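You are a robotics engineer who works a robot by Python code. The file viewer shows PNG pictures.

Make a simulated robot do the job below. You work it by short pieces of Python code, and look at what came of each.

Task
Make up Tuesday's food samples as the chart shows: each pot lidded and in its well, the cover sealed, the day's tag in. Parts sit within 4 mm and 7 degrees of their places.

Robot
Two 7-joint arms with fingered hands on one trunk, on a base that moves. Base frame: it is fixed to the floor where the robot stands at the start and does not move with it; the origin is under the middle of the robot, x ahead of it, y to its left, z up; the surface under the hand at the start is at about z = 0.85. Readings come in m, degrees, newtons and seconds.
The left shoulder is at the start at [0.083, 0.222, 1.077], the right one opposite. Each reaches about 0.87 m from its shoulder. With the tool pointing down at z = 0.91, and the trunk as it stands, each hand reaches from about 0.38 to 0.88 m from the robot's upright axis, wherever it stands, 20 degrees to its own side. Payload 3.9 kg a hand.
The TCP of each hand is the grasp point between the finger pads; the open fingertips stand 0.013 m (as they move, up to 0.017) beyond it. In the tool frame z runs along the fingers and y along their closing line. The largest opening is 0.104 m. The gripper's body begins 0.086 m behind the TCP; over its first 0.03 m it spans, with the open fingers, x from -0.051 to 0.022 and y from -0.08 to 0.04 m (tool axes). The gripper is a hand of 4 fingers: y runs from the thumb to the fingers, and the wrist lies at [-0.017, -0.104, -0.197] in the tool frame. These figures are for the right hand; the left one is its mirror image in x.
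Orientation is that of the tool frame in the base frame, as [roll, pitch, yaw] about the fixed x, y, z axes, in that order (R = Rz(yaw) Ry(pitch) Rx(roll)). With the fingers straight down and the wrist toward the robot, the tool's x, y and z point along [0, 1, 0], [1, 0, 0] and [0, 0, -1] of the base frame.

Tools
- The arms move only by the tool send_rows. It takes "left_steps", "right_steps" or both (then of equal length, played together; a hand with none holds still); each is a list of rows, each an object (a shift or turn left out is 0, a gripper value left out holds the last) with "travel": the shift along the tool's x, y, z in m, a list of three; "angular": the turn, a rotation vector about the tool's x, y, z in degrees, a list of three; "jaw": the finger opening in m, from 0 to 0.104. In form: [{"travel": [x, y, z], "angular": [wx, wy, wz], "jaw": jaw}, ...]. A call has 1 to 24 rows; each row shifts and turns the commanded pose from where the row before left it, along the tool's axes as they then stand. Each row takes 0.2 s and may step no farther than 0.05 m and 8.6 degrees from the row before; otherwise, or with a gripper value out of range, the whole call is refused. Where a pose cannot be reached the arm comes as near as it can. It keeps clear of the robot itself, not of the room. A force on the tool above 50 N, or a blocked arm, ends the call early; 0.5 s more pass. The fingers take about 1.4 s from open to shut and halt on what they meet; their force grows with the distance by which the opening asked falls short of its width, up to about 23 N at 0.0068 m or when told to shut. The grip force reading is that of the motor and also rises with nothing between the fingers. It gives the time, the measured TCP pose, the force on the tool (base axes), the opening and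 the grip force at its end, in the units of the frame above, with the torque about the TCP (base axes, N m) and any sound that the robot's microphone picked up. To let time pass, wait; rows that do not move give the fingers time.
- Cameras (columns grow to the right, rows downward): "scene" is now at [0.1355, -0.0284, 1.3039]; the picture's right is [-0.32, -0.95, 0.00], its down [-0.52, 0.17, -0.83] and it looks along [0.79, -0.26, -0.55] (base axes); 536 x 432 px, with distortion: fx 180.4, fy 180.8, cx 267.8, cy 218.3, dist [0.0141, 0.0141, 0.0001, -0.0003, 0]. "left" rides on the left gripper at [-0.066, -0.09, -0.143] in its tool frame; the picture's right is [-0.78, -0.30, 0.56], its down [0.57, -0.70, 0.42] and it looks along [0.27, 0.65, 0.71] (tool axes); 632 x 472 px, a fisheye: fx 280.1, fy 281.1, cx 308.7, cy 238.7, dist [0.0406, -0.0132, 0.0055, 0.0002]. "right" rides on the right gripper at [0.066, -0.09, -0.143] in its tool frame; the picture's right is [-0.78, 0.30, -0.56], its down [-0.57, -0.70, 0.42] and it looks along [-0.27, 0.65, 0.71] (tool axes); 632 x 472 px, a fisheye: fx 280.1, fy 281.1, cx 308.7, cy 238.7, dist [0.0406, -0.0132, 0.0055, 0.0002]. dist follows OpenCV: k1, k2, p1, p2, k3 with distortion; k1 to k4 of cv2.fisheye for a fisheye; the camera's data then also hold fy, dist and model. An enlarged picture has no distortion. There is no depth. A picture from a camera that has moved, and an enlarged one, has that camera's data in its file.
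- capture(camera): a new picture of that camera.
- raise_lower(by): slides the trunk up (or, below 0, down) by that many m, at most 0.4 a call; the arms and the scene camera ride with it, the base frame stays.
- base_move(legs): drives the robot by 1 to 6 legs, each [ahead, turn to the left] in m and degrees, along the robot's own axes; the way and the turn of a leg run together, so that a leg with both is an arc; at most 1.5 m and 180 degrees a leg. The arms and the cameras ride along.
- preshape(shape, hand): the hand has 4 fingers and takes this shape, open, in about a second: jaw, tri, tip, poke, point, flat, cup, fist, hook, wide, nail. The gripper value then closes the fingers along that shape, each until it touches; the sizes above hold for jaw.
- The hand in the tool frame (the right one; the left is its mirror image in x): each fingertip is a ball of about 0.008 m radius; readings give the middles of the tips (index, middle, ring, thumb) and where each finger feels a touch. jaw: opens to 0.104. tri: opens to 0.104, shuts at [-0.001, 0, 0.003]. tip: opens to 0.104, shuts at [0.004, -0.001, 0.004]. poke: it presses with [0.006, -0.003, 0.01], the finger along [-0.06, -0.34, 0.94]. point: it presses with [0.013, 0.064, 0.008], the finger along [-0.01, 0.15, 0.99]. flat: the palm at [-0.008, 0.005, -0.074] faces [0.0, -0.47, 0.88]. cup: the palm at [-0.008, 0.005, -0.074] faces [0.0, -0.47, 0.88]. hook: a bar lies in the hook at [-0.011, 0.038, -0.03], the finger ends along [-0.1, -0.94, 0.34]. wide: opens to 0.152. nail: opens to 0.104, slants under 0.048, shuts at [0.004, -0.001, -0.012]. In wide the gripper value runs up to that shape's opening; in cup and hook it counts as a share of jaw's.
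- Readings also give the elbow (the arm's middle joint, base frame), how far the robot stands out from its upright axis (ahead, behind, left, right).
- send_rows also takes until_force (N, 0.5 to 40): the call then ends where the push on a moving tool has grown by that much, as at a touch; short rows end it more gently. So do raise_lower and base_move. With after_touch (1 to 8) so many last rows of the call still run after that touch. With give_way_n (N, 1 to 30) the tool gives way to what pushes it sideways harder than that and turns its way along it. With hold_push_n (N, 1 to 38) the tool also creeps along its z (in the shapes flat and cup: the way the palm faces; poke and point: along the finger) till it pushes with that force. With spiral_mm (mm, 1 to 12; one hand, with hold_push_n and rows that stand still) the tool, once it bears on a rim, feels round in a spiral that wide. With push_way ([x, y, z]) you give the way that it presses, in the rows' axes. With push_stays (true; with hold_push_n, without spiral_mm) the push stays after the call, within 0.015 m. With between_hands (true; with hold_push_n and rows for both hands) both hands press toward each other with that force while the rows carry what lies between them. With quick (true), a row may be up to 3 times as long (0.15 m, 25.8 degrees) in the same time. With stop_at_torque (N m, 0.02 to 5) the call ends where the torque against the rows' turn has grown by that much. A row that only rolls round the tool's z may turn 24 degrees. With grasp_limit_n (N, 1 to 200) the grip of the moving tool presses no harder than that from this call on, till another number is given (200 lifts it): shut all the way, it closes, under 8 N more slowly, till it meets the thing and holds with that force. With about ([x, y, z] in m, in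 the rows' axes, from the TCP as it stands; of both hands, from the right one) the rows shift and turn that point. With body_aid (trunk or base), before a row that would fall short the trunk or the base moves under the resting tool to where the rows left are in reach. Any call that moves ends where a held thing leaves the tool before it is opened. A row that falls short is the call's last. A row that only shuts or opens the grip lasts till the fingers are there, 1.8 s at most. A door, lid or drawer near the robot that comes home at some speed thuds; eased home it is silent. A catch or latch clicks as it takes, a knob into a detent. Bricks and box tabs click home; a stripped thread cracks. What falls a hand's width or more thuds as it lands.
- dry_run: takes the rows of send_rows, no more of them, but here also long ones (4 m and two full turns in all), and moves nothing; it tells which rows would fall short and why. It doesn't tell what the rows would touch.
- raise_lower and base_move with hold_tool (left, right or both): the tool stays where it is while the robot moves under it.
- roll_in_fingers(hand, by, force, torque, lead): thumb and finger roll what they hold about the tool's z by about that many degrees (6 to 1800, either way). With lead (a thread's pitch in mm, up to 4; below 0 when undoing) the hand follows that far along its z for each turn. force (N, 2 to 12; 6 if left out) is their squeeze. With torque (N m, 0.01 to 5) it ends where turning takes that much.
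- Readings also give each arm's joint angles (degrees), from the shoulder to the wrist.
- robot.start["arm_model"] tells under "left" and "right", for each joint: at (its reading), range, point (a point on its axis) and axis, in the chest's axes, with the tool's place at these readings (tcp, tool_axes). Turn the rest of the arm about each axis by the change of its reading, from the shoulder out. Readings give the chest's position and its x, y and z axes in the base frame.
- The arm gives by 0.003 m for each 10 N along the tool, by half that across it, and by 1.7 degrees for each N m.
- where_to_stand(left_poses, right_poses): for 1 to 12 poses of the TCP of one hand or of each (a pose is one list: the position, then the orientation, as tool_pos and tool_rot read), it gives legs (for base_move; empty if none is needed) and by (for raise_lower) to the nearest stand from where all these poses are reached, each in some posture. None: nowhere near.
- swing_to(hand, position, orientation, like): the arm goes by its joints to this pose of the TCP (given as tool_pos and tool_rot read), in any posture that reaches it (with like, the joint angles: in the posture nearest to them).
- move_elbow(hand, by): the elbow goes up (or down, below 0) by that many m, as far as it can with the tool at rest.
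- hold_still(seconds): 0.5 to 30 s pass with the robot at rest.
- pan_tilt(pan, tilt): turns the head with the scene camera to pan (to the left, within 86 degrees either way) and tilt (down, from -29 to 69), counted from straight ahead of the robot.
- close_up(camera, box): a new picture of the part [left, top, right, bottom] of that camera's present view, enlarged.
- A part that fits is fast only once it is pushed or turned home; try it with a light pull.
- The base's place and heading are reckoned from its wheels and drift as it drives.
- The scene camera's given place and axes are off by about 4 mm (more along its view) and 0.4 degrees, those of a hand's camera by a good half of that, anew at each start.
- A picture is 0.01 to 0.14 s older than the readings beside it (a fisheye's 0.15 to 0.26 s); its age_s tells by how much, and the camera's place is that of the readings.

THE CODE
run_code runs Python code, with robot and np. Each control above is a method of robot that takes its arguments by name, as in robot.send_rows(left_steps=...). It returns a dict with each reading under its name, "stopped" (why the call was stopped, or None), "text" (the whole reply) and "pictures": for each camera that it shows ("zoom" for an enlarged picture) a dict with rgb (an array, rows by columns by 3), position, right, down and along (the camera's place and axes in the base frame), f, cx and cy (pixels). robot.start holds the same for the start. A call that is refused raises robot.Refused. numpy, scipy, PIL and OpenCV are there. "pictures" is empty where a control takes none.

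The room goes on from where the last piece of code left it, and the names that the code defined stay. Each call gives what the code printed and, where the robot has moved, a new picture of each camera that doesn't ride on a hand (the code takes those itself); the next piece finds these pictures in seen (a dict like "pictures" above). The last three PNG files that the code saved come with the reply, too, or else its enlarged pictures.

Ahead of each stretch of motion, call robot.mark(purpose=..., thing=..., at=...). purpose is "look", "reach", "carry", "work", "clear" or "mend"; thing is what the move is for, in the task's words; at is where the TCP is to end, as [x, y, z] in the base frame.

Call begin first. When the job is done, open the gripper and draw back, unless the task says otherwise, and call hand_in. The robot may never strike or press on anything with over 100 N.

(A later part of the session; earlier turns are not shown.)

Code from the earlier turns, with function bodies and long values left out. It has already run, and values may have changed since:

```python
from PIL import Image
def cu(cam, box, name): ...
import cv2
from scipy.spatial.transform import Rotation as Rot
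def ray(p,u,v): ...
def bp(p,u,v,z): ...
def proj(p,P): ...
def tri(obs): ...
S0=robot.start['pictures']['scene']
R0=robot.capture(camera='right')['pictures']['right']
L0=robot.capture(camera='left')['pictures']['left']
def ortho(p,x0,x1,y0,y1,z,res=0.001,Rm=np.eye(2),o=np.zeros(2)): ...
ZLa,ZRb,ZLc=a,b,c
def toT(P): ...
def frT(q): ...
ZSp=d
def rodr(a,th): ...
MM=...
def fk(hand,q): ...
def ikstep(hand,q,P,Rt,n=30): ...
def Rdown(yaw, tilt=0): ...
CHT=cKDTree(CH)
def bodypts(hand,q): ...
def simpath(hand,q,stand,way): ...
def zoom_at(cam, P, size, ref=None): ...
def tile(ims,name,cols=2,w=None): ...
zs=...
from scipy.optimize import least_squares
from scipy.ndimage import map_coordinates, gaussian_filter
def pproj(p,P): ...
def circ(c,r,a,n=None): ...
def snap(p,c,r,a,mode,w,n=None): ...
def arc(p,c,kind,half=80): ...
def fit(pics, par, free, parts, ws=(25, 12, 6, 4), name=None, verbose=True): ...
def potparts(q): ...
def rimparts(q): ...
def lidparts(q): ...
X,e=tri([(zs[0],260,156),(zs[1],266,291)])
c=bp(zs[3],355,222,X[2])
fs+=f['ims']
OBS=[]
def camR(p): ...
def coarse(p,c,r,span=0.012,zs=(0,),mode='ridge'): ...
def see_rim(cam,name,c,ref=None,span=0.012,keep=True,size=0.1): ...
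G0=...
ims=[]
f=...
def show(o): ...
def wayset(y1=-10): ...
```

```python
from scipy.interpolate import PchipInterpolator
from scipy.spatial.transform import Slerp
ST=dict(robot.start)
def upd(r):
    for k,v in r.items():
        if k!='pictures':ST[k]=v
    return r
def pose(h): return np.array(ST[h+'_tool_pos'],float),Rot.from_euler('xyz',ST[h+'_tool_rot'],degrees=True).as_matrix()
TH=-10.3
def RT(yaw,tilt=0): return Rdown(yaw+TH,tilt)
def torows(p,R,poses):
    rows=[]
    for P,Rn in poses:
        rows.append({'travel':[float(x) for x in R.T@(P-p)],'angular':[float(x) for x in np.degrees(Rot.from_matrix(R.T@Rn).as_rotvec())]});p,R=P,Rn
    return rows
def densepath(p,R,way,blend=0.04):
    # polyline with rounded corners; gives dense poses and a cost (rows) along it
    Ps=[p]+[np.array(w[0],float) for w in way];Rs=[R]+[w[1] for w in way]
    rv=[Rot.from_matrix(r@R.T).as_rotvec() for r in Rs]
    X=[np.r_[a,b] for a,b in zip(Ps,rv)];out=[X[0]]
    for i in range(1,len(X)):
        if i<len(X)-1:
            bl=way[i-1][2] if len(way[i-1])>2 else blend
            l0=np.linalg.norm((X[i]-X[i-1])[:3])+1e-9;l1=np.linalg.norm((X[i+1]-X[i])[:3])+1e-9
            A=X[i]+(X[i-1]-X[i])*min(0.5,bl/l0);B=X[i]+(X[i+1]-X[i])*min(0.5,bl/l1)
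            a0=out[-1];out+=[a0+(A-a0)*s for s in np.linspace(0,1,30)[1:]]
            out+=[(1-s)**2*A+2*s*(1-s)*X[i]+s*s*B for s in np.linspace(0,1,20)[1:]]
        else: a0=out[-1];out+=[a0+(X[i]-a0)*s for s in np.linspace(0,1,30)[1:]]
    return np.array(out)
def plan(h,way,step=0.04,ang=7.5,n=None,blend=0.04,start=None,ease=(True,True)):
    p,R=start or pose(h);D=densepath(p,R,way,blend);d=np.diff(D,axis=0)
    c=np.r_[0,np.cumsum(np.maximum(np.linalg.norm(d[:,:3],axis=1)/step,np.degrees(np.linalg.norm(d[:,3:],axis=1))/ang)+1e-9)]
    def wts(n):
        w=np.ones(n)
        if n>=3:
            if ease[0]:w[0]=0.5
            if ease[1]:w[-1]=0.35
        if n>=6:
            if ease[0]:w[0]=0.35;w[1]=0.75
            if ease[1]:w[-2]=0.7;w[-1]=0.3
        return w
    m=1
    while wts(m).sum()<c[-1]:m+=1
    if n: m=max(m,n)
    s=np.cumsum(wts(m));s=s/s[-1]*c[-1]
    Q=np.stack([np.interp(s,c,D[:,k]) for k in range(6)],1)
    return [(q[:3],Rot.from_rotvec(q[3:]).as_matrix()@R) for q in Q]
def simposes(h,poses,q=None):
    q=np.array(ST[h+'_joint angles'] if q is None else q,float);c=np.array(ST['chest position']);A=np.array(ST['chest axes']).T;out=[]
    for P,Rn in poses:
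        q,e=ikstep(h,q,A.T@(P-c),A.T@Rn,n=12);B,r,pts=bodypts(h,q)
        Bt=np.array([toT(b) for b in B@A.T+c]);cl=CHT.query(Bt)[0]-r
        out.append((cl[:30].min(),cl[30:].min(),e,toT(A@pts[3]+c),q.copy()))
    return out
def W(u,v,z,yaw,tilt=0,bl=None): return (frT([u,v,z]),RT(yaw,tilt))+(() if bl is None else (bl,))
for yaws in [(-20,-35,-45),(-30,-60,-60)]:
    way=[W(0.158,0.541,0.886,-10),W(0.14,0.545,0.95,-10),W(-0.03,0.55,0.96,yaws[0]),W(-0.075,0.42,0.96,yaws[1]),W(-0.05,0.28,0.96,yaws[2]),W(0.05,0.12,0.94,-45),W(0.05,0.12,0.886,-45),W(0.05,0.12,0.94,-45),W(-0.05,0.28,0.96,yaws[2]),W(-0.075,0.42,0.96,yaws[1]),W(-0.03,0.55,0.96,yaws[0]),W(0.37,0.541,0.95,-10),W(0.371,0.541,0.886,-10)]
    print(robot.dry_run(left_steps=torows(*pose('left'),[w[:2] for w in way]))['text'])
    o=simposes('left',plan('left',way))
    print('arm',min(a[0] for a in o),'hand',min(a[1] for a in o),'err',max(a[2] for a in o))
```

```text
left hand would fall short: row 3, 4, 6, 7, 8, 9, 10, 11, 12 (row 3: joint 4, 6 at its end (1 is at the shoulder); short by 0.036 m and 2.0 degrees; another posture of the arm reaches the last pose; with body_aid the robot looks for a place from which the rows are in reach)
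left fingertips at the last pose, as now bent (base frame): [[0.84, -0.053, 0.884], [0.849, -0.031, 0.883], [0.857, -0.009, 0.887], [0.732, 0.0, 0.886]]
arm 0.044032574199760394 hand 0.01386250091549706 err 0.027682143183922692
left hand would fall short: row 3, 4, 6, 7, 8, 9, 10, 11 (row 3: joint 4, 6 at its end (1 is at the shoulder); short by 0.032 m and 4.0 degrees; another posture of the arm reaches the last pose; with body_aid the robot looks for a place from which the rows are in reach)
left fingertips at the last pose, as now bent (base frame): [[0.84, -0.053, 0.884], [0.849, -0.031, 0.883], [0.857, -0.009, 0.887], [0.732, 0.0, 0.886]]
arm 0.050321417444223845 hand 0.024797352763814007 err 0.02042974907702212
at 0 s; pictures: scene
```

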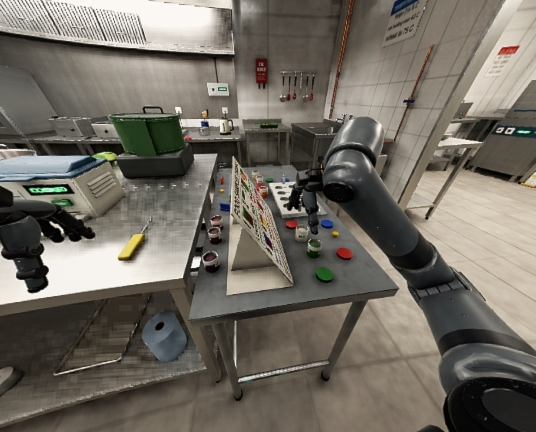

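```python
def wayset(y1=-10,ys=-35):
    a=[('pre',[0.15,0.56,0.97],Rdown(y1)),('beet',[0.158,0.541,0.886],Rdown(y1)),('up',[0.13,0.57,0.98],Rdown(-20)),('up2',[0.06,0.58,1.19],Rdown(-25)),('over',[0.04,0.40,1.19],Rdown(-30)),('dn',[0.04,0.22,1.05],Rdown(ys)),('spot',[0.05,0.12,0.886],Rdown(ys))]
    return a+a[2:6][::-1]+[('prel',[0.27,0.56,0.97],Rdown(y1)),('lent',[0.29,0.543,0.886],Rdown(y1)),('meat',[0.371,0.542,0.886],Rdown(y1))]
for st in [(-0.409,0.42,-10,0.2),(-0.37,0.42,-10,0.2),(-0.37,0.40,-20,0.22),(-0.36,0.43,10.3,0.2)]:
    print(st);show(simpath('left',MM['left']['at'],st,wayset()))
def lst(w): return [float(x) for x in w[0]]+[float(x) for x in Rot.from_matrix(w[1]).as_euler('xyz',degrees=True)]
print(robot.where_to_stand(left_poses=[lst(W(0.158,0.541,0.886,-10)),lst(W(0.371,0.541,0.886,-10)),lst(W(0.06,0.58,1.19,-25)),lst(W(0.04,0.4,1.19,-30)),lst(W(0.05,0.12,0.886,-35))])['text'])
```

```text
(-0.409, 0.42, -10, 0.2)
  pre    arm 0.094 hand 0.037 err 0.000 [-0.2   0.83  1.09] [  9.  53. -26. 127.  25. -75.  48.]
  beet   arm 0.088 hand 0.051 err 0.000 [-0.2   0.81  1.07] [  9.  47. -35. 115.  15. -66.  50.]
  up     arm 0.100 hand 0.064 err 0.000 [-0.21  0.86  1.12] [  5.  61. -22. 131.  34. -68.  40.]
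  up2    arm 0.125 hand 0.115 err 0.011 [-0.14  0.8   1.1 ] [  23.   45.    9.  144.   61. -115.   32.]
  over   arm 0.163 hand 0.037 err 0.014 [-0.05  0.71  1.14] [  46.   36.  -28.  142.   48. -114.   54.]
  dn     arm 0.038 hand 0.127 err 0.000 [-0.04  0.62  1.12] [ 52.  20. -61. 116.  26. -92.  61.]
  spot   arm 0.022 hand 0.150 err 0.000 [-0.08  0.54  1.09] [ 52.   3. -76.  79.  16. -68.  67.]
  dn     arm 0.022 hand 0.127 err 0.000 [-0.04  0.62  1.12] [ 53.  20. -61. 116.  26. -92.  61.]
  over   arm 0.058 hand 0.037 err 0.000 [-0.05  0.72  1.14] [  47.   38.  -28.  142.   49. -113.   55.]
  up2    arm 0.176 hand 0.115 err 0.014 [-0.14  0.8   1.1 ] [  23.   45.    9.  144.   61. -115.   32.]
  up     arm 0.115 hand 0.064 err 0.005 [-0.24  0.76  1.02] [  1.  31. -11. 129.  23. -84.  18.]
  prel   arm 0.094 hand 0.037 err 0.000 [-0.14  0.71  1.05] [ 23.  27. -14.  98.  19. -78.  23.]
  lent   arm 0.089 hand 0.053 err 0.000 [-0.14  0.69  1.04] [ 24.  23. -19.  84.  15. -65.  24.]
  meat   arm 0.088 hand 0.036 err 0.000 [-0.07  0.66  1.09] [ 41.  21. -20.  58.  21. -56.  19.]
(-0.37, 0.42, -10, 0.2)
  pre    arm 0.094 hand 0.037 err 0.000 [-0.18  0.84  1.09] [  3.  54. -25. 134.  22. -76.  51.]
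  beet   arm 0.088 hand 0.051 err 0.000 [-0.19  0.82  1.07] [  3.  48. -35. 122.  11. -67.  53.]
  up     arm 0.100 hand 0.064 err 0.000 [-0.2   0.87  1.13] [ -3.  63. -20. 138.  31. -68.  43.]
  up2    arm 0.125 hand 0.120 err 0.037 [-0.1   0.82  1.13] [  23.   52.   12.  144.   75. -115.   37.]
  over   arm 0.164 hand 0.044 err 0.041 [0.   0.72 1.16] [  51.   40.  -30.  144.   56. -115.   62.]
  dn     arm 0.022 hand 0.127 err 0.002 [-0.01  0.62  1.11] [ 52.  19. -64. 120.  24. -96.  65.]
  spot   arm 0.002 hand 0.150 err 0.000 [-0.04  0.54  1.09] [ 51.   3. -79.  84.  14. -72.  71.]
  dn     arm 0.002 hand 0.127 err 0.000 [-0.01  0.62  1.11] [ 52.  20. -64. 120.  24. -96.  66.]
  over   arm 0.046 hand 0.044 err 0.017 [0.   0.72 1.16] [  51.   40.  -30.  144.   56. -115.   62.]
  up2    arm 0.182 hand 0.120 err 0.041 [-0.1   0.82  1.13] [  23.   52.   12.  144.   75. -115.   37.]
  up     arm 0.115 hand 0.064 err 0.035 [-0.25  0.64  0.98] [ -4.   4.  -5. 134.   6. -93.  -2.]
  prel   arm 0.094 hand 0.037 err 0.000 [-0.14  0.63  1.01] [ 18.   5.  -0. 105.   2. -85.   7.]
  lent   arm 0.089 hand 0.053 err 0.000 [-0.15  0.62  1.  ] [ 17.   4.  -3.  91.   1. -71.   8.]
  meat   arm 0.088 hand 0.036 err 0.000 [-0.07  0.61  1.05] [ 32.   8.  -1.  69.   5. -63.   8.]
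(-0.37, 0.4, -20, 0.22)
  pre    arm 0.089 hand 0.037 err 0.000 [-0.24  0.74  1.04] [-18.  29.  -2. 136.  13. -79.  27.]
  beet   arm 0.088 hand 0.051 err 0.000 [-0.26  0.72  1.04] [-19.  25. -10. 124.   5. -67.  29.]
  up     arm 0.100 hand 0.064 err 0.000 [-0.26  0.77  1.07] [-24.  34.   3. 141.  24. -76.  19.]
  up2    arm 0.070 hand 0.101 err 0.089 [-0.13  0.42  1.07] [  31.  -23.   16.  144.  -41. -115.  -41.]
  over   arm 0.087 hand 0.037 err 0.085 [-0.21  0.44  1.04] [  10.  -23.  -31.  144.  -41. -115.   -9.]
  dn     arm 0.115 hand 0.127 err 0.022 [-0.25  0.46  1.03] [  1. -21. -41. 119. -29. -96.  11.]
  spot   arm 0.116 hand 0.150 err 0.000 [-0.23  0.46  1.03] [  3. -20. -41.  86. -30. -68.  28.]
  dn     arm 0.117 hand 0.127 err 0.000 [-0.25  0.46  1.03] [  1. -21. -41. 119. -30. -96.  11.]
  over   arm 0.115 hand 0.037 err 0.046 [-0.21  0.44  1.04] [  10.  -23.  -31.  144.  -41. -115.   -9.]
  up2    arm 0.070 hand 0.101 err 0.089 [-0.13  0.42  1.07] [  31.  -23.   16.  144.  -41. -115.  -41.]
  up     arm 0.075 hand 0.064 err 0.064 [-0.24  0.48  1.02] [ -0. -23.  21. 137.  -4. -94. -31.]
  prel   arm 0.057 hand 0.037 err 0.000 [-0.13  0.5   1.03] [ 19. -11.  28. 109.  -9. -85. -16.]
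  lent   arm 0.062 hand 0.053 err 0.000 [-0.14  0.5   1.03] [ 17. -12.  28.  97.  -9. -70. -15.]
  meat   arm 0.062 hand 0.036 err 0.000 [-0.07  0.52  1.05] [ 30.  -1.  30.  76.  -6. -65. -11.]
(-0.36, 0.43, 10.3, 0.2)
  pre    arm 0.094 hand 0.037 err 0.000 [-0.18  0.84  1.09] [ 33.  41. -53. 120.  24. -76.  51.]
  beet   arm 0.088 hand 0.051 err 0.000 [-0.19  0.82  1.07] [ 31.  35. -60. 109.  15. -67.  53.]
  up     arm 0.100 hand 0.064 err 0.000 [-0.2   0.87  1.11] [ 33.  48. -51. 126.  32. -71.  42.]
  up2    arm 0.125 hand 0.114 err 0.000 [-0.17  0.9   1.19] [ 46.  56. -24. 144.  68. -94.  45.]
  over   arm 0.171 hand 0.037 err 0.000 [-0.05  0.78  1.23] [ 71.  32. -51. 135.  57. -98.  64.]
  dn     arm 0.067 hand 0.127 err 0.000 [-0.04  0.64  1.2 ] [ 75.   4. -77. 106.  38. -81.  70.]
  spot   arm 0.031 hand 0.150 err 0.000 [-0.09  0.53  1.15] [ 69. -20. -94.  64.  31. -58.  73.]
  dn     arm 0.031 hand 0.127 err 0.000 [-0.04  0.64  1.2 ] [ 75.   4. -77. 106.  38. -80.  70.]
  over   arm 0.088 hand 0.037 err 0.000 [-0.05  0.78  1.23] [ 71.  32. -51. 135.  57. -97.  64.]
  up2    arm 0.175 hand 0.114 err 0.000 [-0.17  0.91  1.21] [ 48.  59. -26. 144.  69. -91.  45.]
  up     arm 0.115 hand 0.064 err 0.000 [-0.2   0.88  1.12] [ 35.  50. -53. 126.  33. -69.  44.]
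  prel   arm 0.094 hand 0.037 err 0.000 [-0.11  0.8   1.13] [ 50.  33. -56.  94.  34. -66.  45.]
  lent   arm 0.089 hand 0.053 err 0.000 [-0.1   0.77  1.11] [ 49.  25. -61.  78.  29. -55.  45.]
  meat   arm 0.088 hand 0.036 err 0.000 [-0.06  0.69  1.15] [ 62.  10. -62.  45.  42. -45.  32.]
legs: [[0.075, 0.0], [0.0, -15.0]]
by: 0.0
at 0 s; pictures: scene
```

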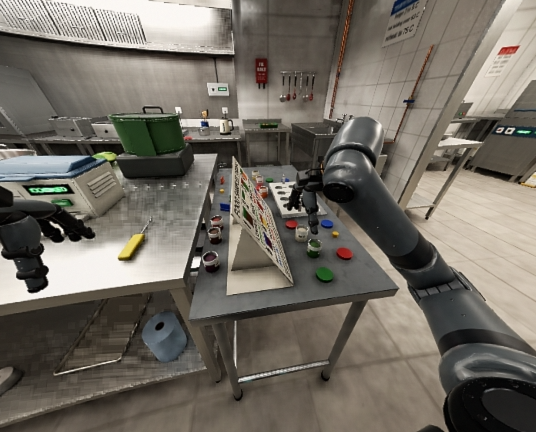

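```python
def emul(st,way):
    # table-frame poses as they would stand to the robot at stand st, put into the present base frame
    u0,v0,h,tr=st;Rz=rodr(np.array([0,0,1.]),np.radians(h));c=np.array([u0,v0,1.072+tr]);c0=np.array(ST['chest position'])
    return [(Rz.T@(np.array(P)-c)+c0,Rz.T@R) for n,P,R in way]
def seq(P,Q,y1=-25,y2=-10):
    a=[('top',[0.27,0.57,1.21],Rdown(y1)),('mid',[0.28,0.56,1.05],Rdown(y1)),('lent',[0.29,0.543,0.886],Rdown(y1)),('mid',[0.28,0.56,1.05],Rdown(y1)),('top',[0.27,0.57,1.21],Rdown(y1))]
    b=[('mid',[0.47,0.2,1.05],Rdown(y2)),('w1',[0.47,0.216,0.89],Rdown(y2)),('w5',[0.47,0.137,0.89],Rdown(y2)),('mid',[0.47,0.14,1.05],Rdown(y2)),('top',[0.47,0.14,1.21],Rdown(y2))]
    return a,b
for P,Q in [((-0.57,0.49,-58,0.2),(-0.32,0.03,-62,0.2)),((-0.46,0.57,-75,0.2),(-0.33,0.05,-78,0.2)),((-0.54,0.50,-55,0.2),(-0.35,0.05,-78,0.2))]:
    a,b=seq(P,Q);w=emul(P,a)+emul(Q,b)
    print(P,Q,robot.dry_run(left_steps=torows(*pose('left'),w))['text'].split('\n')[0])
    o=simpath('left',MM['left']['at'],P,a);show(o);show(simpath('left',o[-1][5],Q,b))
tile([ortho(L0,-1.5,1.0,-1.2,1.3,0,0.004),ortho(R0,-1.0,1.5,-2.0,0.5,0,0.004)],'a.png')
```

```text
(-0.57, 0.49, -58, 0.2) (-0.32, 0.03, -62, 0.2) every row is in reach
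  top    arm 0.096 hand 0.113 err 0.000 [-0.09  0.67  1.19] [  5.  68.  48.  81.  50. -96.   0.]
  mid    arm 0.128 hand 0.080 err 0.000 [-0.13  0.66  1.11] [ -1.  53.  44.  83.  43. -80.  -2.]
  lent   arm 0.102 hand 0.043 err 0.000 [-0.15  0.63  1.08] [  1.  44.  35.  67.  39. -59.  -8.]
  mid    arm 0.102 hand 0.080 err 0.000 [-0.13  0.67  1.11] [ -2.  53.  44.  83.  43. -80.  -2.]
  top    arm 0.151 hand 0.113 err 0.000 [-0.09  0.67  1.19] [  4.  69.  48.  81.  50. -96.   0.]
  mid    arm 0.118 hand 0.151 err 0.000 [0.06 0.22 1.08] [-15.  40.  64.  98.  35. -87.   2.]
  w1     arm 0.089 hand 0.069 err 0.000 [0.03 0.2  1.04] [-15.  30.  59.  85.  32. -66.  -5.]
  w5     arm 0.124 hand 0.141 err 0.000 [0.03 0.17 1.03] [-10.  27.  52.  90.  23. -68.   3.]
  mid    arm 0.135 hand 0.203 err 0.000 [0.07 0.19 1.06] [ -9.  38.  58. 101.  29. -89.   7.]
  top    arm 0.147 hand 0.276 err 0.000 [0.14 0.19 1.14] [  -3.   58.   63.   97.   36. -106.   10.]
(-0.46, 0.57, -75, 0.2) (-0.33, 0.05, -78, 0.2) every row is in reach
  top    arm 0.029 hand 0.113 err 0.000 [-0.02  0.72  1.14] [ -26.   51.   78.  114.   53. -107.   13.]
  mid    arm 0.128 hand 0.080 err 0.000 [-0.09  0.72  1.07] [-27.  33.  64. 115.  41. -87.   9.]
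  lent   arm 0.102 hand 0.043 err 0.000 [-0.13  0.69  1.03] [-23.  22.  51. 101.  31. -66.   3.]
  mid    arm 0.102 hand 0.080 err 0.000 [-0.09  0.72  1.07] [-27.  33.  64. 115.  41. -87.   9.]
  top    arm 0.151 hand 0.113 err 0.000 [-0.02  0.72  1.14] [ -26.   51.   78.  114.   53. -107.   14.]
  mid    arm 0.141 hand 0.151 err 0.000 [0.05 0.21 1.1 ] [-31.  37.  81.  92.  42. -83.  -0.]
  w1     arm 0.089 hand 0.069 err 0.000 [0.03 0.18 1.06] [-26.  28.  75.  79.  38. -63.  -9.]
  w5     arm 0.124 hand 0.141 err 0.000 [0.02 0.16 1.04] [-21.  25.  69.  86.  29. -65.  -0.]
  mid    arm 0.156 hand 0.203 err 0.000 [0.06 0.18 1.08] [-25.  36.  77.  97.  35. -86.   5.]
  top    arm 0.164 hand 0.276 err 0.000 [0.12 0.19 1.16] [ -29.   55.   87.   93.   42. -102.    8.]
(-0.54, 0.5, -55, 0.2) (-0.35, 0.05, -78, 0.2) every row is in reach
  top    arm 0.113 hand 0.113 err 0.000 [-0.07  0.69  1.17] [  5.  65.  45.  91.  50. -98.   6.]
  mid    arm 0.128 hand 0.080 err 0.000 [-0.12  0.69  1.1 ] [ -2.  50.  39.  92.  42. -82.   3.]
  lent   arm 0.102 hand 0.043 err 0.000 [-0.14  0.67  1.06] [ -1.  40.  30.  77.  36. -61.  -2.]
  mid    arm 0.102 hand 0.080 err 0.000 [-0.12  0.69  1.1 ] [ -2.  50.  39.  92.  42. -82.   3.]
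  top    arm 0.151 hand 0.113 err 0.000 [-0.07  0.69  1.17] [  5.  65.  45.  91.  50. -98.   6.]
  mid    arm 0.168 hand 0.151 err 0.000 [0.06 0.17 1.09] [-24.  41.  84.  86.  35. -85.  -6.]
  w1     arm 0.089 hand 0.069 err 0.000 [0.03 0.16 1.06] [-20.  32.  79.  72.  34. -65. -14.]
  w5     arm 0.124 hand 0.141 err 0.000 [0.03 0.13 1.04] [-14.  29.  73.  80.  25. -67.  -6.]
  mid    arm 0.177 hand 0.203 err 0.000 [0.06 0.15 1.08] [-17.  39.  79.  91.  29. -87.  -1.]
  top    arm 0.194 hand 0.276 err 0.000 [0.12 0.15 1.16] [ -20.   59.   86.   87.   34. -103.    2.]
at 0 s; pictures: scene, a.png
```

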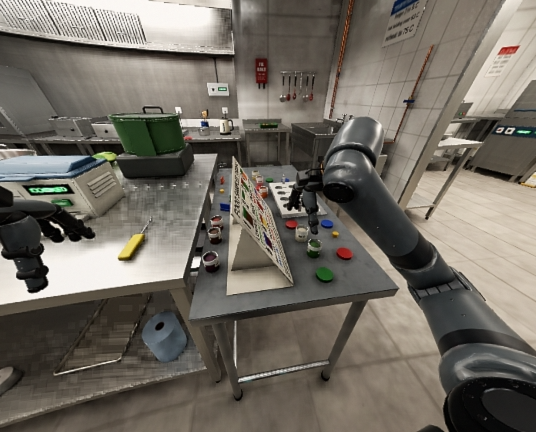

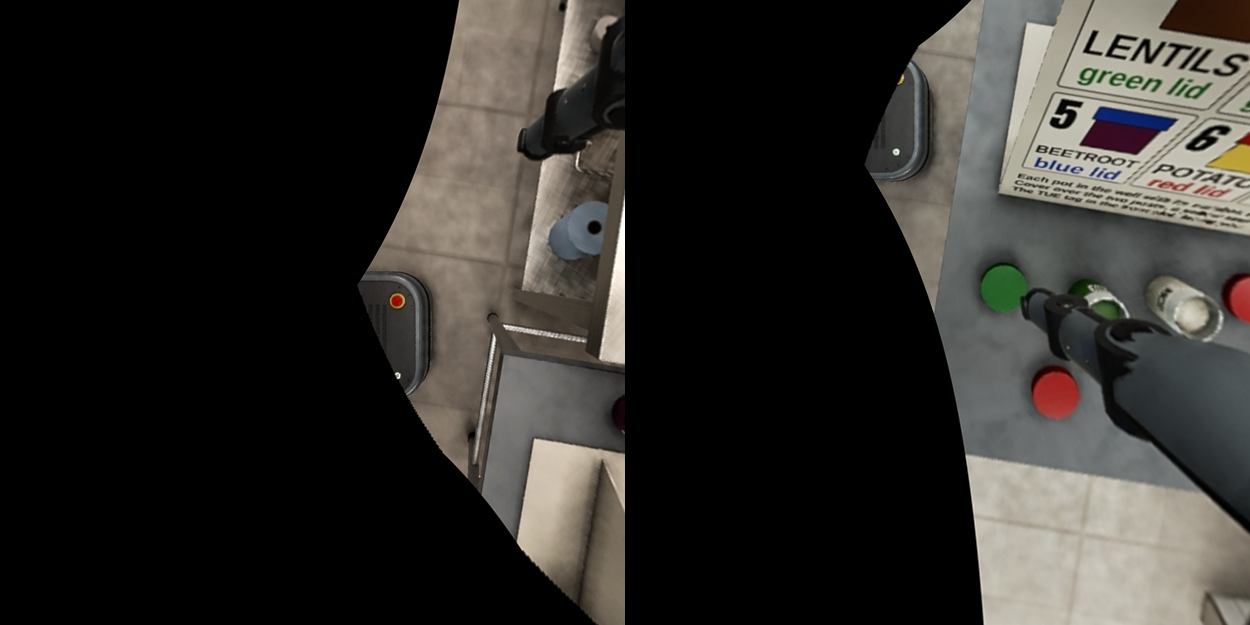

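```python
KEYS=['tool_pos','tool_rot','force','ft_torque','width','grip_force','fingertips','joint angles','elbow']
def rep(r,hs,full=False):
    print('t',r.get('t'),'stopped:',r.get('stopped'))
    known=set(robot.start.keys())
    ex={k:v for k,v in r.items() if k not in known}
    if ex:print(ex)
    for h in hs:
        print(h,{k:r.get(h+'_'+k) for k in KEYS})
def go(L=None,Rr=None,jl=None,jr=None,step=0.04,ang=7.5,blend=0.04,n=None,tail=0,quiet=False,ease=(True,True),**kw):
    ways={h:w for h,w in (('left',L),('right',Rr)) if w};jw={'left':jl,'right':jr}
    m=max([len(plan(h,w,step,ang,n,blend,ease=ease)) for h,w in ways.items()]);rows={}
    for h,w in ways.items():
        ps=plan(h,w,step,ang,m,blend,ease=ease);rs=torows(*pose(h),ps);j=jw[h]
        if j is not None:
            if isinstance(j,tuple): rs[min(len(rs)-1,j[1])]['jaw']=float(j[0])
            else: rs[0]['jaw']=float(j)
        rows[h+'_steps']=rs+[{'travel':[0,0,0]}]*tail
    N=m+tail
    if N>24: raise ValueError('too many rows %d'%N)
    r=upd(robot.send_rows(**rows,**kw))
    if not quiet:
        rep(r,ways)
    for h,w in ways.items():
        p,R=pose(h);print(' rows',N,h,'off mm',np.round((p-w[-1][0])*1000,1),'deg',np.round(np.degrees(Rot.from_matrix(R@w[-1][1].T).as_rotvec()),2))
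    return r
def mark(p,t,at): robot.mark(purpose=p,thing=t,at=[float(x) for x in at])
mark('reach','beetroot pot',[0.579,0.017,0.886])
r=upd(robot.preshape(shape='tri',hand='left'));print(r['text'])
way=[W(0.15,0.56,0.99,-15),(np.array([0.579,0.017,0.945]),RT(-15))]
o=simposes('left',plan('left',way));print('arm',min(a[0] for a in o),'hand',min(a[1] for a in o),'err',max(a[2] for a in o))
r=go(L=way,jl=0.075)
Image.fromarray(r['pictures']['left']['rgb'] if 'left' in r['pictures'] else robot.capture(camera='left')['pictures']['left']['rgb']).save('a.png')
print(r['pictures'].keys())
```

```text
t: 0.9
left_tool_pos: [0.477, 0.2434, 1.0676]
left_tool_rot: [-179.9, 0.0, 90.0]
left_force: [-0.5, 0.2, 0.2]
left_ft_torque: [0.0, 0.0, 0.0]
left_width: 0.1038
left_grip_force: 0.2
left_shape: tri
left_fingertips: [[-0.0128, 0.0592, 0.0032], [0.0111, 0.0599, 0.0041], [0.0303, -0.0081, -0.049], [-0.0001, -0.0599, 0.0015]]
left_joint angles: [40.1, 60.3, 0.8, 135.8, 67.1, -115.0, 52.0]
left_elbow: [0.2412, 0.4529, 1.004]
right_tool_pos: [0.492, -0.239, 1.0398]
right_tool_rot: [-180.0, 0.0, 90.0]
right_force: [0.0, 0.0, 0.5]
right_ft_torque: [0.03, 0.01, 0.01]
right_width: 0.1035
right_grip_force: 0.1
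right_shape: jaw
right_fingertips: [[0.0121, 0.0595, 0.0021], [-0.0112, 0.06, 0.0034], [-0.0353, 0.0593, -0.0001], [0.0006, -0.0598, 0.001]]
right_joint angles: [37.6, 53.9, -2.2, 135.2, 58.0, -115.0, 48.9]
right_elbow: [0.2459, -0.434, 0.9701]
trunk travel left (down, up): [-0.525, 0.415]
robot x, y, heading: [0.0012, -0.0011, -0.2]
stands out: [0.57, 0.235, 0.532, 0.514]
chest position: [0.0001, -0.0005, 1.0721]
chest axes: [[1.0, 0.0, -0.0001], [0.0, 1.0, 0.0], [0.0001, 0.0, 1.0]]
head pan, tilt: [-18.4, 33.5]
arm 0.08355056395003431 hand 0.03554804505789255 err 5.5217300226570645e-06
t 3.4 stopped: None
{"left joints allow a turn about the tool's z of": [140.0, -150.0]}
left {'tool_pos': [0.5786, 0.0168, 0.9468], 'tool_rot': [179.9, -0.3, 64.6], 'force': [0.2, -0.2, -0.1], 'ft_torque': [-0.02, 0.01, -0.03], 'width': 0.0741, 'grip_force': 0.0, 'fingertips': [[-0.0112, 0.0448, 0.004], [0.0108, 0.0453, 0.0032], [0.0295, -0.0077, -0.0543], [-0.0004, -0.0473, 0.0034]], 'joint angles': [59.9, 43.0, -45.1, 114.8, 51.8, -85.3, 45.9], 'elbow': [0.333, 0.3567, 0.9988]}
 rows 10 left off mm [-0.4 -0.2  1.8] deg [ 0.23 -0.22 -0.1 ]
dict_keys([])
at 3 s; pictures: scene, a.png
```

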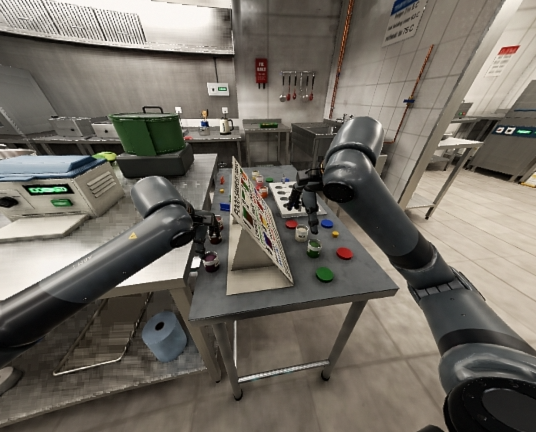

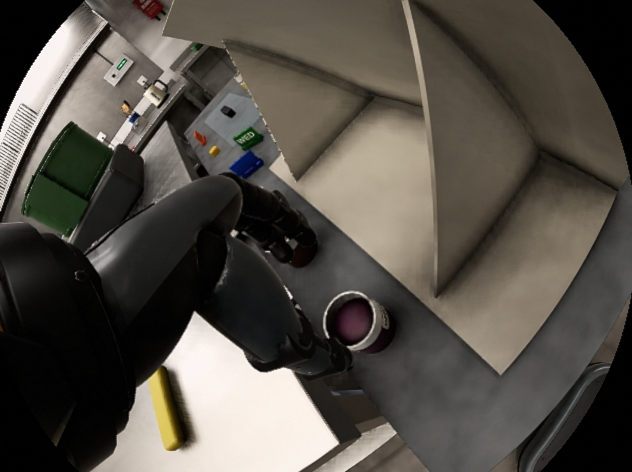

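```python
L1=robot.capture(camera='left')['pictures']['left']
f=see_rim('left','beet',[0.578,0.018,0.894],L1)
c1=bp(L1,437,296,0.847);c2=bp(L1,296,180,0.847);c3=bp(L1,272,163,0.847);print(c1,c2,c3)
za=zoom_at('left',c1,0.06,L1);zb=zoom_at('left',(c2+c3)/2,0.12,L1)
zc=zoom_at('left',[1.27,-0.10,0.865],0.15,L1)
tile([f['ims'][0],za,zb,zc],'a.png')
```

```text
left beet {'x': 0.5758, 'y': 0.0221, 'z': 0.8937, 'r': 0.023, 'inl': 0.9518, 'med': 0.0366}
[ 0.5408 -0.0352  0.847 ] [ 0.7991 -0.0789  0.847 ] [ 0.8845 -0.0912  0.847 ]
at 3 s; pictures: a.png
```

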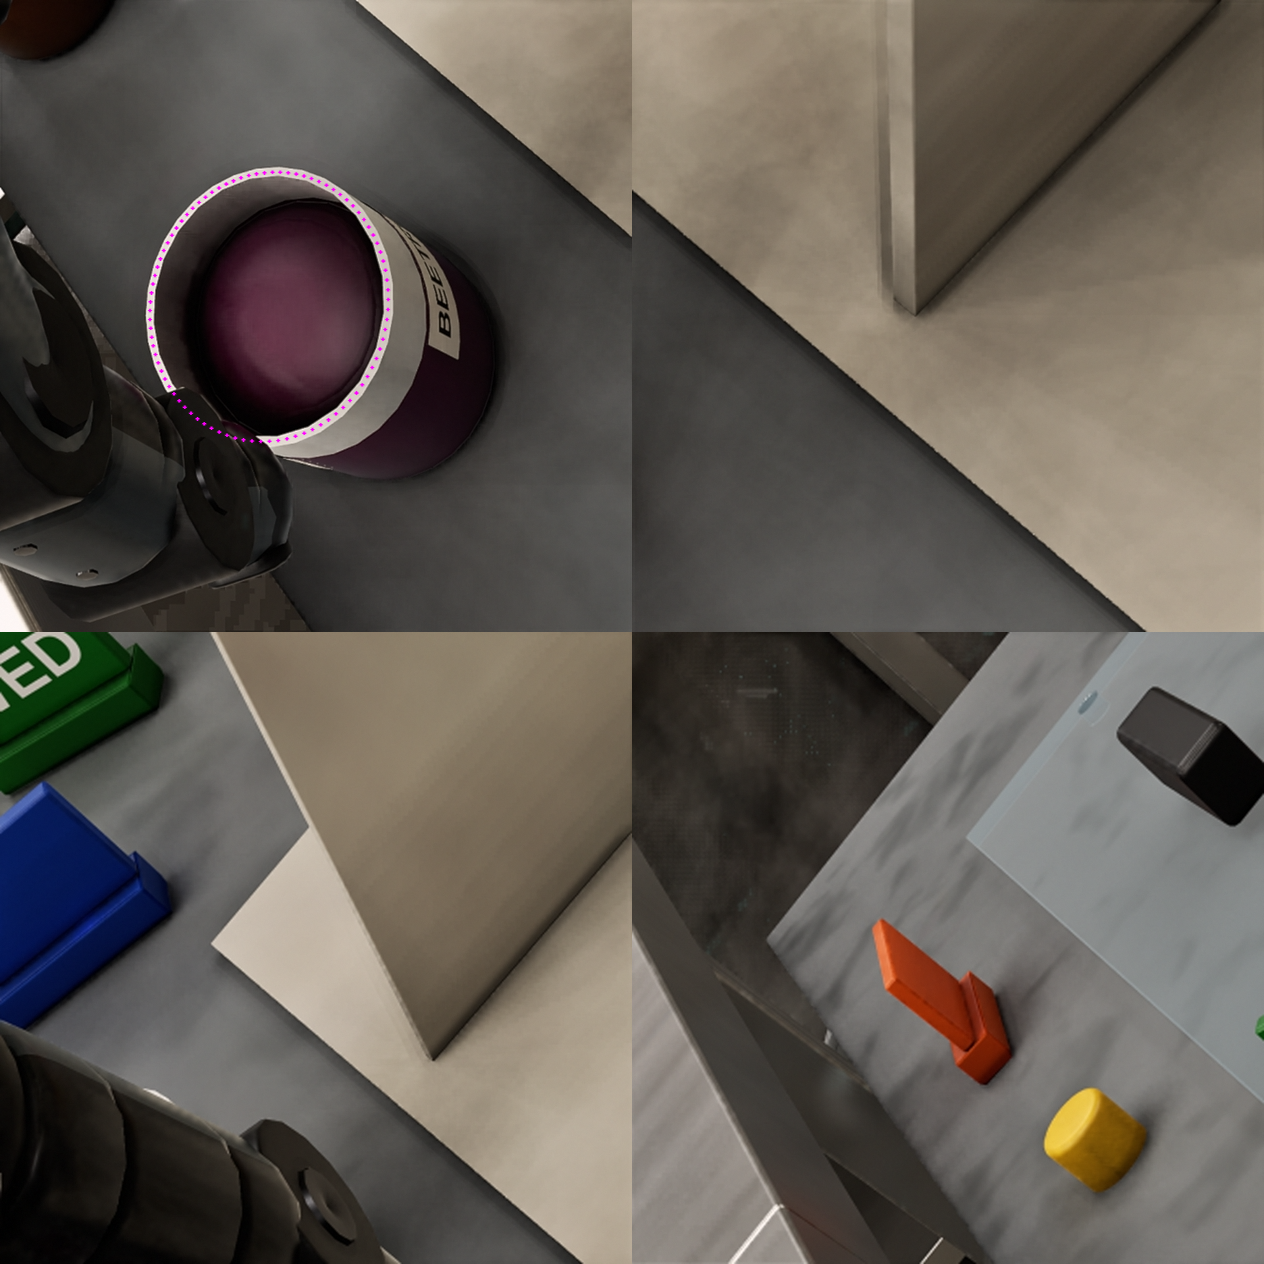

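```python
PTS=[]  # bearing-only observations (camera,name,pos,axes,dir in camera axes)
def addpt(cam,name,p,u,v):
    o,d=ray(p,u,v);PTS.append((cam,name,o.copy(),camR(p),camR(p).T@d))
addpt('left','cfar',ZLc,104,245);addpt('left','cfar',zb,212,312)
addpt('left','tipfar',ZLc,173,278);addpt('left','tipfar',zb,433,428)
addpt('left','tipnear',ZLc,452,502);addpt('left','tipnear',za,285,315);addpt('scene','tipnear',ZSp,361,379)
HELD=[] # (camera, centre in camera axes for r=0.023, camera pos in tool, camera axes in tool, centre xy in the tool frame by the fingertips)
CAMS=['scene','left','right']
CAL={c:np.zeros(6) for c in CAMS};SC=[1.0]
def BA(verbose=True):
    names=sorted({o[1] for o in OBS});pn=sorted({o[1] for o in PTS})
    x0=np.r_[np.zeros(19),0.893]
    for n in names:
        o=[o for o in OBS if o[1]==n][-1];x0=np.r_[x0,o[2]+o[3]@o[4]]
    for n in pn:
        A=np.zeros((3,3));b=np.zeros(3)
        for o in PTS:
            if o[1]==n:d=o[3]@o[4];M=np.eye(3)-np.outer(d,d);A+=M;b+=M@o[2]
        x0=np.r_[x0,np.linalg.solve(A+1e-9*np.eye(3),b)]
    def res(x,det=False):
        D={c:x[6*i:6*i+6] for i,c in enumerate(CAMS)};s=1+x[18];out=[];dt=[]
        RD={c:Rot.from_rotvec(D[c][3:]).as_matrix() for c in CAMS}
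        for c in CAMS:
            k=1 if c=='scene' else 0.6;out+=list(D[c][:3]/(0.004*k))+list(D[c][3:]/np.radians(0.4*k))
        out.append(x[18]/0.01)
        for i,n in enumerate(names):
            if not n.startswith('w'): out.append((x[20+3*i+2]-x[19])/0.0003)
        for c,n,pos,Rc,pc in OBS:
            i=names.index(n);X=x[20+3*i:23+3*i];q=RD[c].T@(Rc.T@(X-pos)-D[c][:3]);d=np.linalg.norm(pc);u=pc/d
            e=q-s*pc;al=e@u;pe=e-al*u;out+=list(pe/(0.0003+0.001*d))+[al/(0.0003+0.008*d*d)];dt.append((c,n,np.round(Rc@e*1000,1)))
        for c,n,pos,Rc,u in PTS:
            i=len(names)+pn.index(n);X=x[20+3*i:23+3*i];q=RD[c].T@(Rc.T@(X-pos)-D[c][:3]);pe=q-(q@u)*u;out+=list(pe/(0.0004+0.001*np.linalg.norm(q)));dt.append((c,n,np.round(Rc@pe*1000,1)))
        for c,pc,pos,Rc,xy in HELD:
            X=pos+Rc@(D[c][:3]+RD[c]@(s*pc));out+=list((X[:2]-xy)/np.array([0.0015,0.0007]));dt.append((c,'held',np.round((X[:2]-xy)*1000,1)))
        return dt if det else np.array(out)
    S=least_squares(res,x0,loss='soft_l1',f_scale=2,x_scale=1e-3);x=S.x
    for i,c in enumerate(CAMS):CAL[c]=x[6*i:6*i+6].copy()
    SC[0]=1+x[18];sd=np.sqrt(np.diag(np.linalg.inv(S.jac.T@S.jac)))
    POS={n:x[20+3*i:23+3*i] for i,n in enumerate(names+pn)}
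    if verbose:
        for i,c in enumerate(CAMS):print(c,np.round(CAL[c][:3]*1000,1),np.round(np.degrees(CAL[c][3:]),2),'sd',np.round(sd[6*i:6*i+3]*1000,1))
        print('scale',SC,'rim z',x[19],sd[19],'cost',S.cost)
        if verbose==2:
            for d in res(x,True):print(d)
    return POS
POS=BA(2);print(POS)
```

```text
scene [-4.5 -3.1  0.2] [-0.33 -0.33  0.12] sd [2.9 2.5 2.1]
left [-0.9 -1.1  0.5] [-0.18 -0.14  0.21] sd [1.8 1.7 1.9]
right [-0.6  0.2  1.5] [-0.13 -0.08  0.01] sd [1.9 1.9 1.9]
scale [np.float64(0.9888648800568571)] rim z 0.8971191909249705 0.002284290790837429 cost 6.677130321701719
('scene', 'beet', array([-0.6, -0.3,  0.6]))
('scene', 'lentil', array([ 0.5, -0.1, -0.3]))
('scene', 'meat', array([ 2.1, -0. , -1.3]))
('scene', 'beans', array([-1.1,  0.8,  1.3]))
('scene', 'rice', array([-1.1,  0.4,  0.9]))
('scene', 'mac', array([ 3.7, -0.9, -2. ]))
('scene', 'ham', array([-3.7,  1. ,  1.6]))
('scene', 'potato', array([14.7, -3.8, -5.8]))
('left', 'beet', array([-0.1,  0.5, -0.1]))
('left', 'lentil', array([-0.1,  0.1, -0. ]))
('left', 'meat', array([-0.2,  0.1,  0. ]))
('right', 'rice', array([0.1, 0.1, 0. ]))
('right', 'mac', array([ 1.7, -0.5, -1.1]))
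('left', 'beet', array([-0. , -0.2,  0.4]))
('left', 'cfar', array([ 0.2, -0.2,  0.6]))
('left', 'cfar', array([-0.2,  0.2, -0.4]))
('left', 'tipfar', array([-0.3,  0.2, -0.4]))
('left', 'tipfar', array([ 0.2, -0.1,  0.2]))
('left', 'tipnear', array([-0.2,  0.2, -0.1]))
('left', 'tipnear', array([ 0.1, -0.3,  0. ]))
('scene', 'tipnear', array([0.1, 0.6, 0.1]))
{'beans': array([ 0.5264, -0.318 ,  0.8971]), 'beet': array([0.576 , 0.0224, 0.8971]), 'ham': array([ 1.1744, -0.3086,  0.8971]), 'lentil': array([0.7068, 0.0004, 0.8971]), 'mac': array([ 1.008 , -0.2832,  0.8972]), 'meat': array([ 0.7851, -0.0145,  0.8971]), 'potato': array([ 1.272 , -0.309 ,  0.8971]), 'rice': array([ 0.6147, -0.3154,  0.8971]), 'cfar': array([ 0.8763, -0.0777,  0.8508]), 'tipfar': array([ 0.7893, -0.0734,  0.8527]), 'tipnear': array([ 0.5401, -0.0319,  0.8518])}
at 3 s; pictures: none, as the robot has not moved
```

```python
def grip(h,jaw=0.0,lim=None,tail=0,**kw):
    if lim: kw['grasp_limit_n']=lim
    r=upd(robot.send_rows(**{h+'_steps':[{'jaw':float(jaw)}]+[{'travel':[0,0,0]}]*tail},**kw));rep(r,[h]);return r
def tipcircle(h):
    T=np.array(ST[h+'_fingertips'])[[0,1,3]];A=2*(T[1:,:2]-T[0,:2]);b=(T[1:,:2]**2).sum(1)-(T[0,:2]**2).sum()
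    c=np.linalg.solve(A,b);return c,np.linalg.norm(T[0,:2]-c)
mark('reach','beetroot pot',[0.576,0.0224,0.888])
r=go(L=[(np.array([0.576,0.0224,0.92]),RT(-15)),(np.array([0.576,0.0224,0.888]),RT(-15))],step=0.025)
L2=robot.capture(camera='left')['pictures']['left']
f=see_rim('left','beet',[0.576,0.022,0.894],L2)
r=grip('left',0.0,10)
print(r['text'][-300:]);print(tipcircle('left'))
L3=robot.capture(camera='left')['pictures']['left']
f2=see_rim('left','beet',[0.576,0.022,0.894],L3,keep=False)
tile([f['ims'][0],f2['ims'][0]],'a.png')
```

```text
t 4.6 stopped: None
{'left_touch': [[-0.0075, 0.0486, 0.0114], [0.0071, 0.0449, 0.0112], None, None], "left joints allow a turn about the tool's z of": [200.0, -130.0]}
left {'tool_pos': [0.5757, 0.0218, 0.9013], 'tool_rot': [177.4, 0.0, 64.7], 'force': [0.5, 0.4, 21.3], 'ft_torque': [-0.31, -0.94, 0.04], 'width': 0.0735, 'grip_force': 0.0, 'fingertips': [[-0.0112, 0.0448, 0.004], [0.0107, 0.0456, 0.0024], [0.0295, -0.0077, -0.0543], [-0.0004, -0.0473, 0.0034]], 'joint angles': [53.2, 44.0, -47.8, 117.0, 44.3, -79.0, 46.6], 'elbow': [0.3138, 0.3686, 0.975]}
 rows 4 left off mm [-0.3 -0.6 13.3] deg [-1.11 -2.35  0.  ]
left beet {'x': 0.5812, 'y': 0.0191, 'z': 0.8922, 'r': 0.023, 'inl': 0.3333, 'med': 2.1325}
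t 10.1 stopped: None
{'left_mean force': [4.65, -1.65, 21.97], 'left_touch': [[-0.0047, 0.0319, 0.0121], [0.007, 0.0212, 0.0109], None, None], 'right_mean force': [0.11, 0.09, -0.01], "left joints allow a turn about the tool's z of": [200.0, -130.0]}
left {'tool_pos': [0.5794, 0.0205, 0.9026], 'tool_rot': [177.2, 0.4, 64.6], 'force': [6.1, -2.0, 23.1], 'ft_torque': [-0.48, -0.7, 0.01], 'width': 0.0294, 'grip_force': 10.4, 'fingertips': [[-0.0102, 0.0298, 0.0037], [0.0108, 0.024, 0.0029], [0.0302, -0.0037, -0.0637], [-0.0004, -0.0059, -0.0003]], 'joint angles': [53.4, 43.8, -47.6, 116.6, 44.7, -78.8, 46.5], 'elbow': [0.3164, 0.3676, 0.9758]}
0, -130.0]
trunk travel left (down, up): [-0.525, 0.415]
robot x, y, heading: [0.0012, -0.0011, -0.2]
stands out: [0.644, 0.235, 0.441, 0.514]
chest position: [-0.0025, -0.0004, 1.0722]
chest axes: [[1.0, -0.0001, 0.0019], [0.0001, 1.0, 0.0005], [-0.0019, -0.0005, 1.0]]
head pan, tilt: [-18.4, 33.5]
(array([-0.0037,  0.0124]), np.float64(0.018583774235725523))
left beet {'x': 0.5853, 'y': 0.0119, 'z': 0.8968, 'r': 0.023, 'inl': 0.4865, 'med': 1.5083}
at 10 s; pictures: scene, a.png
```

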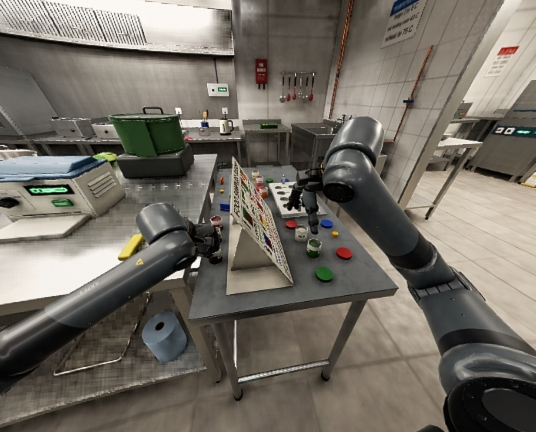

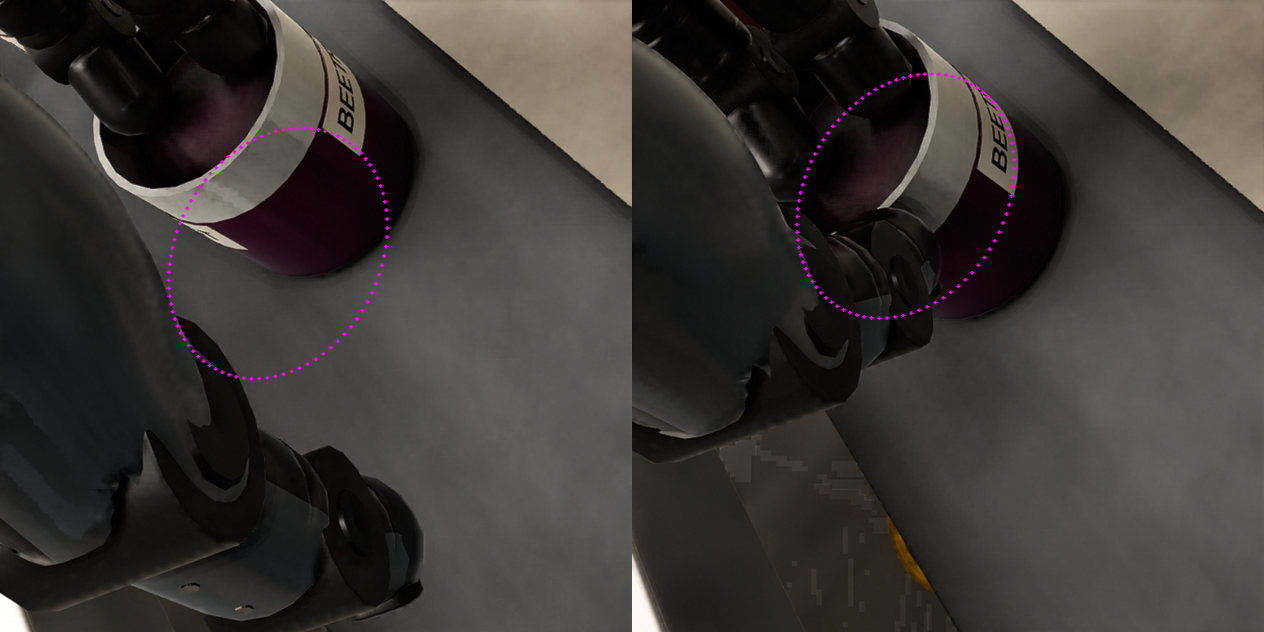

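```python
S1=robot.capture(camera='scene')['pictures']['scene']
z=zoom_at('scene',[0.59,0.015,0.89],0.2,S1)
def dots(p,Ps,col=(0,255,0),im=None,r=3):
    im=p['rgb'].copy() if im is None else im
    for u,v in pproj(p,np.array(Ps)):
        if np.isfinite(u) and abs(u)<5000 and abs(v)<5000: cv2.circle(im,(int(round(u)),int(round(v))),r,col,-1)
    return im
p,R=pose('left');tips=p+np.array(ST['left_fingertips'])@R.T
A90=np.linspace(0,2*np.pi,40)
im=dots(z,tips);im=dots(z,circ([0.58,0.015,0.891],0.023,A90),(255,0,255),im,1);im=dots(z,circ([0.58,0.015,0.841],0.023,A90),(255,255,0),im,1)
Image.fromarray(im).save('a.png')
L4=robot.capture(camera='left')['pictures']['left']
im4=dots(L4,tips);im4=dots(L4,circ([0.576,0.022,0.894],0.023,A90),(255,0,255),im4,1)
im2=dots(L2,circ([0.576,0.022,0.894],0.023,A90),(255,0,255),None,1)
im1=dots(L1,circ([0.576,0.022,0.894],0.023,A90),(255,0,255),None,1)
tile([im1,im2,im4],'b.png')
for q in (L1,L2,L3,L4):print(q['position'],q['along'],q['age_s'])
```

```text
[ 0.4693 -0.0036  1.0901] [ 0.7006 -0.0378 -0.7125] 0.215
[0.4597 0.0043 1.0413] [ 0.7284 -0.052  -0.6832] 0.187
[0.4628 0.0035 1.0425] [ 0.7278 -0.0581 -0.6833] 0.202
[0.4628 0.0036 1.0424] [ 0.7279 -0.0586 -0.6832] 0.217
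at 12 s; pictures: a.png, b.png
```

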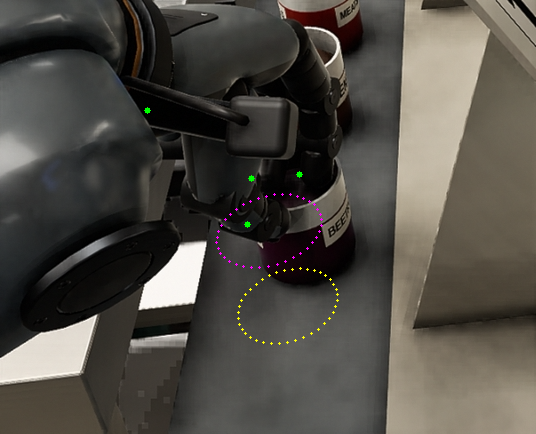

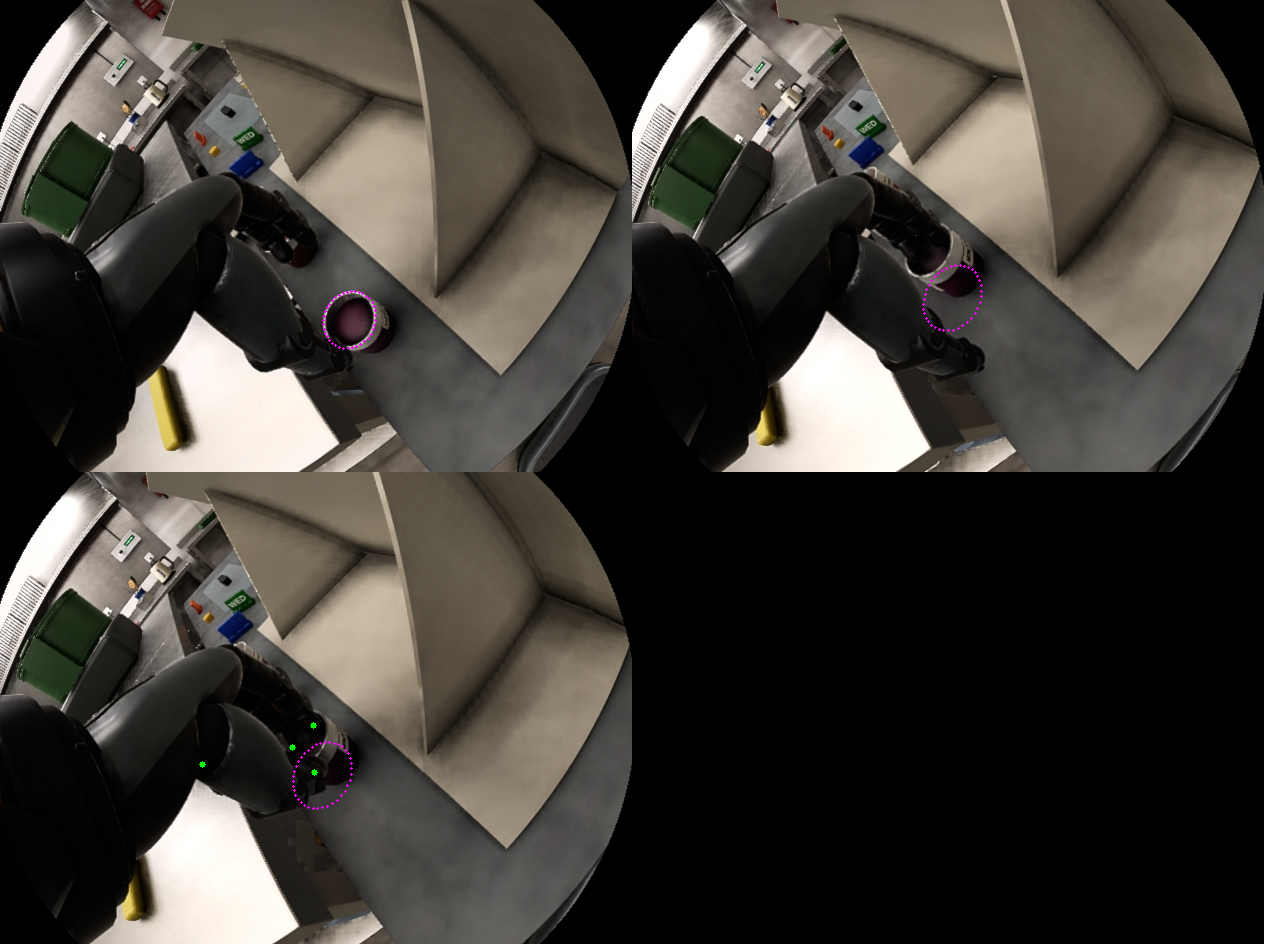

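```python
OBS[:]=[o for o in OBS if not(o[1]=='beet' and o[0]=='left' and o[2][2]<1.06)]
mark('mend','beetroot pot',[0.605,0.012,0.93])
r=upd(robot.send_rows(left_steps=[{'travel':[0,0,-0.008],'jaw':0.036},{'travel':[0,0,-0.01]},{'travel':[0,0,-0.012]},{'travel':[-0.0,0.012,-0.01]},{'travel':[0.002,0.012,-0.004],'jaw':0.078},{'travel':[0.002,0.006,0]}]));rep(r,['left'])
L5=robot.capture(camera='left')['pictures']['left']
f=see_rim('left','beet2',[0.612,0.012,0.894],L5,span=0.025,size=0.13)
tile([L5,f['ims'][0]],'a.png')
```

```text
t 14.2 stopped: None
{"left joints allow a turn about the tool's z of": [120.0, -140.0]}
left {'tool_pos': [0.6057, 0.0106, 0.9303], 'tool_rot': [-180.0, 0.3, 64.5], 'force': [-0.1, 0.0, -0.5], 'ft_torque': [0.01, 0.01, -0.01], 'width': 0.0781, 'grip_force': 0.1, 'fingertips': [[-0.011, 0.046, 0.004], [0.011, 0.046, 0.0045], [0.0299, -0.0073, -0.0538], [0.0001, -0.0486, 0.0031]], 'joint angles': [60.7, 40.6, -47.0, 108.4, 50.8, -81.7, 43.5], 'elbow': [0.3356, 0.3444, 1.0013]}
left beet2 {'x': 0.6042, 'y': 0.0123, 'z': 0.8969, 'r': 0.023, 'inl': 0.9767, 'med': 0.0425}
at 14 s; pictures: scene, a.png
```

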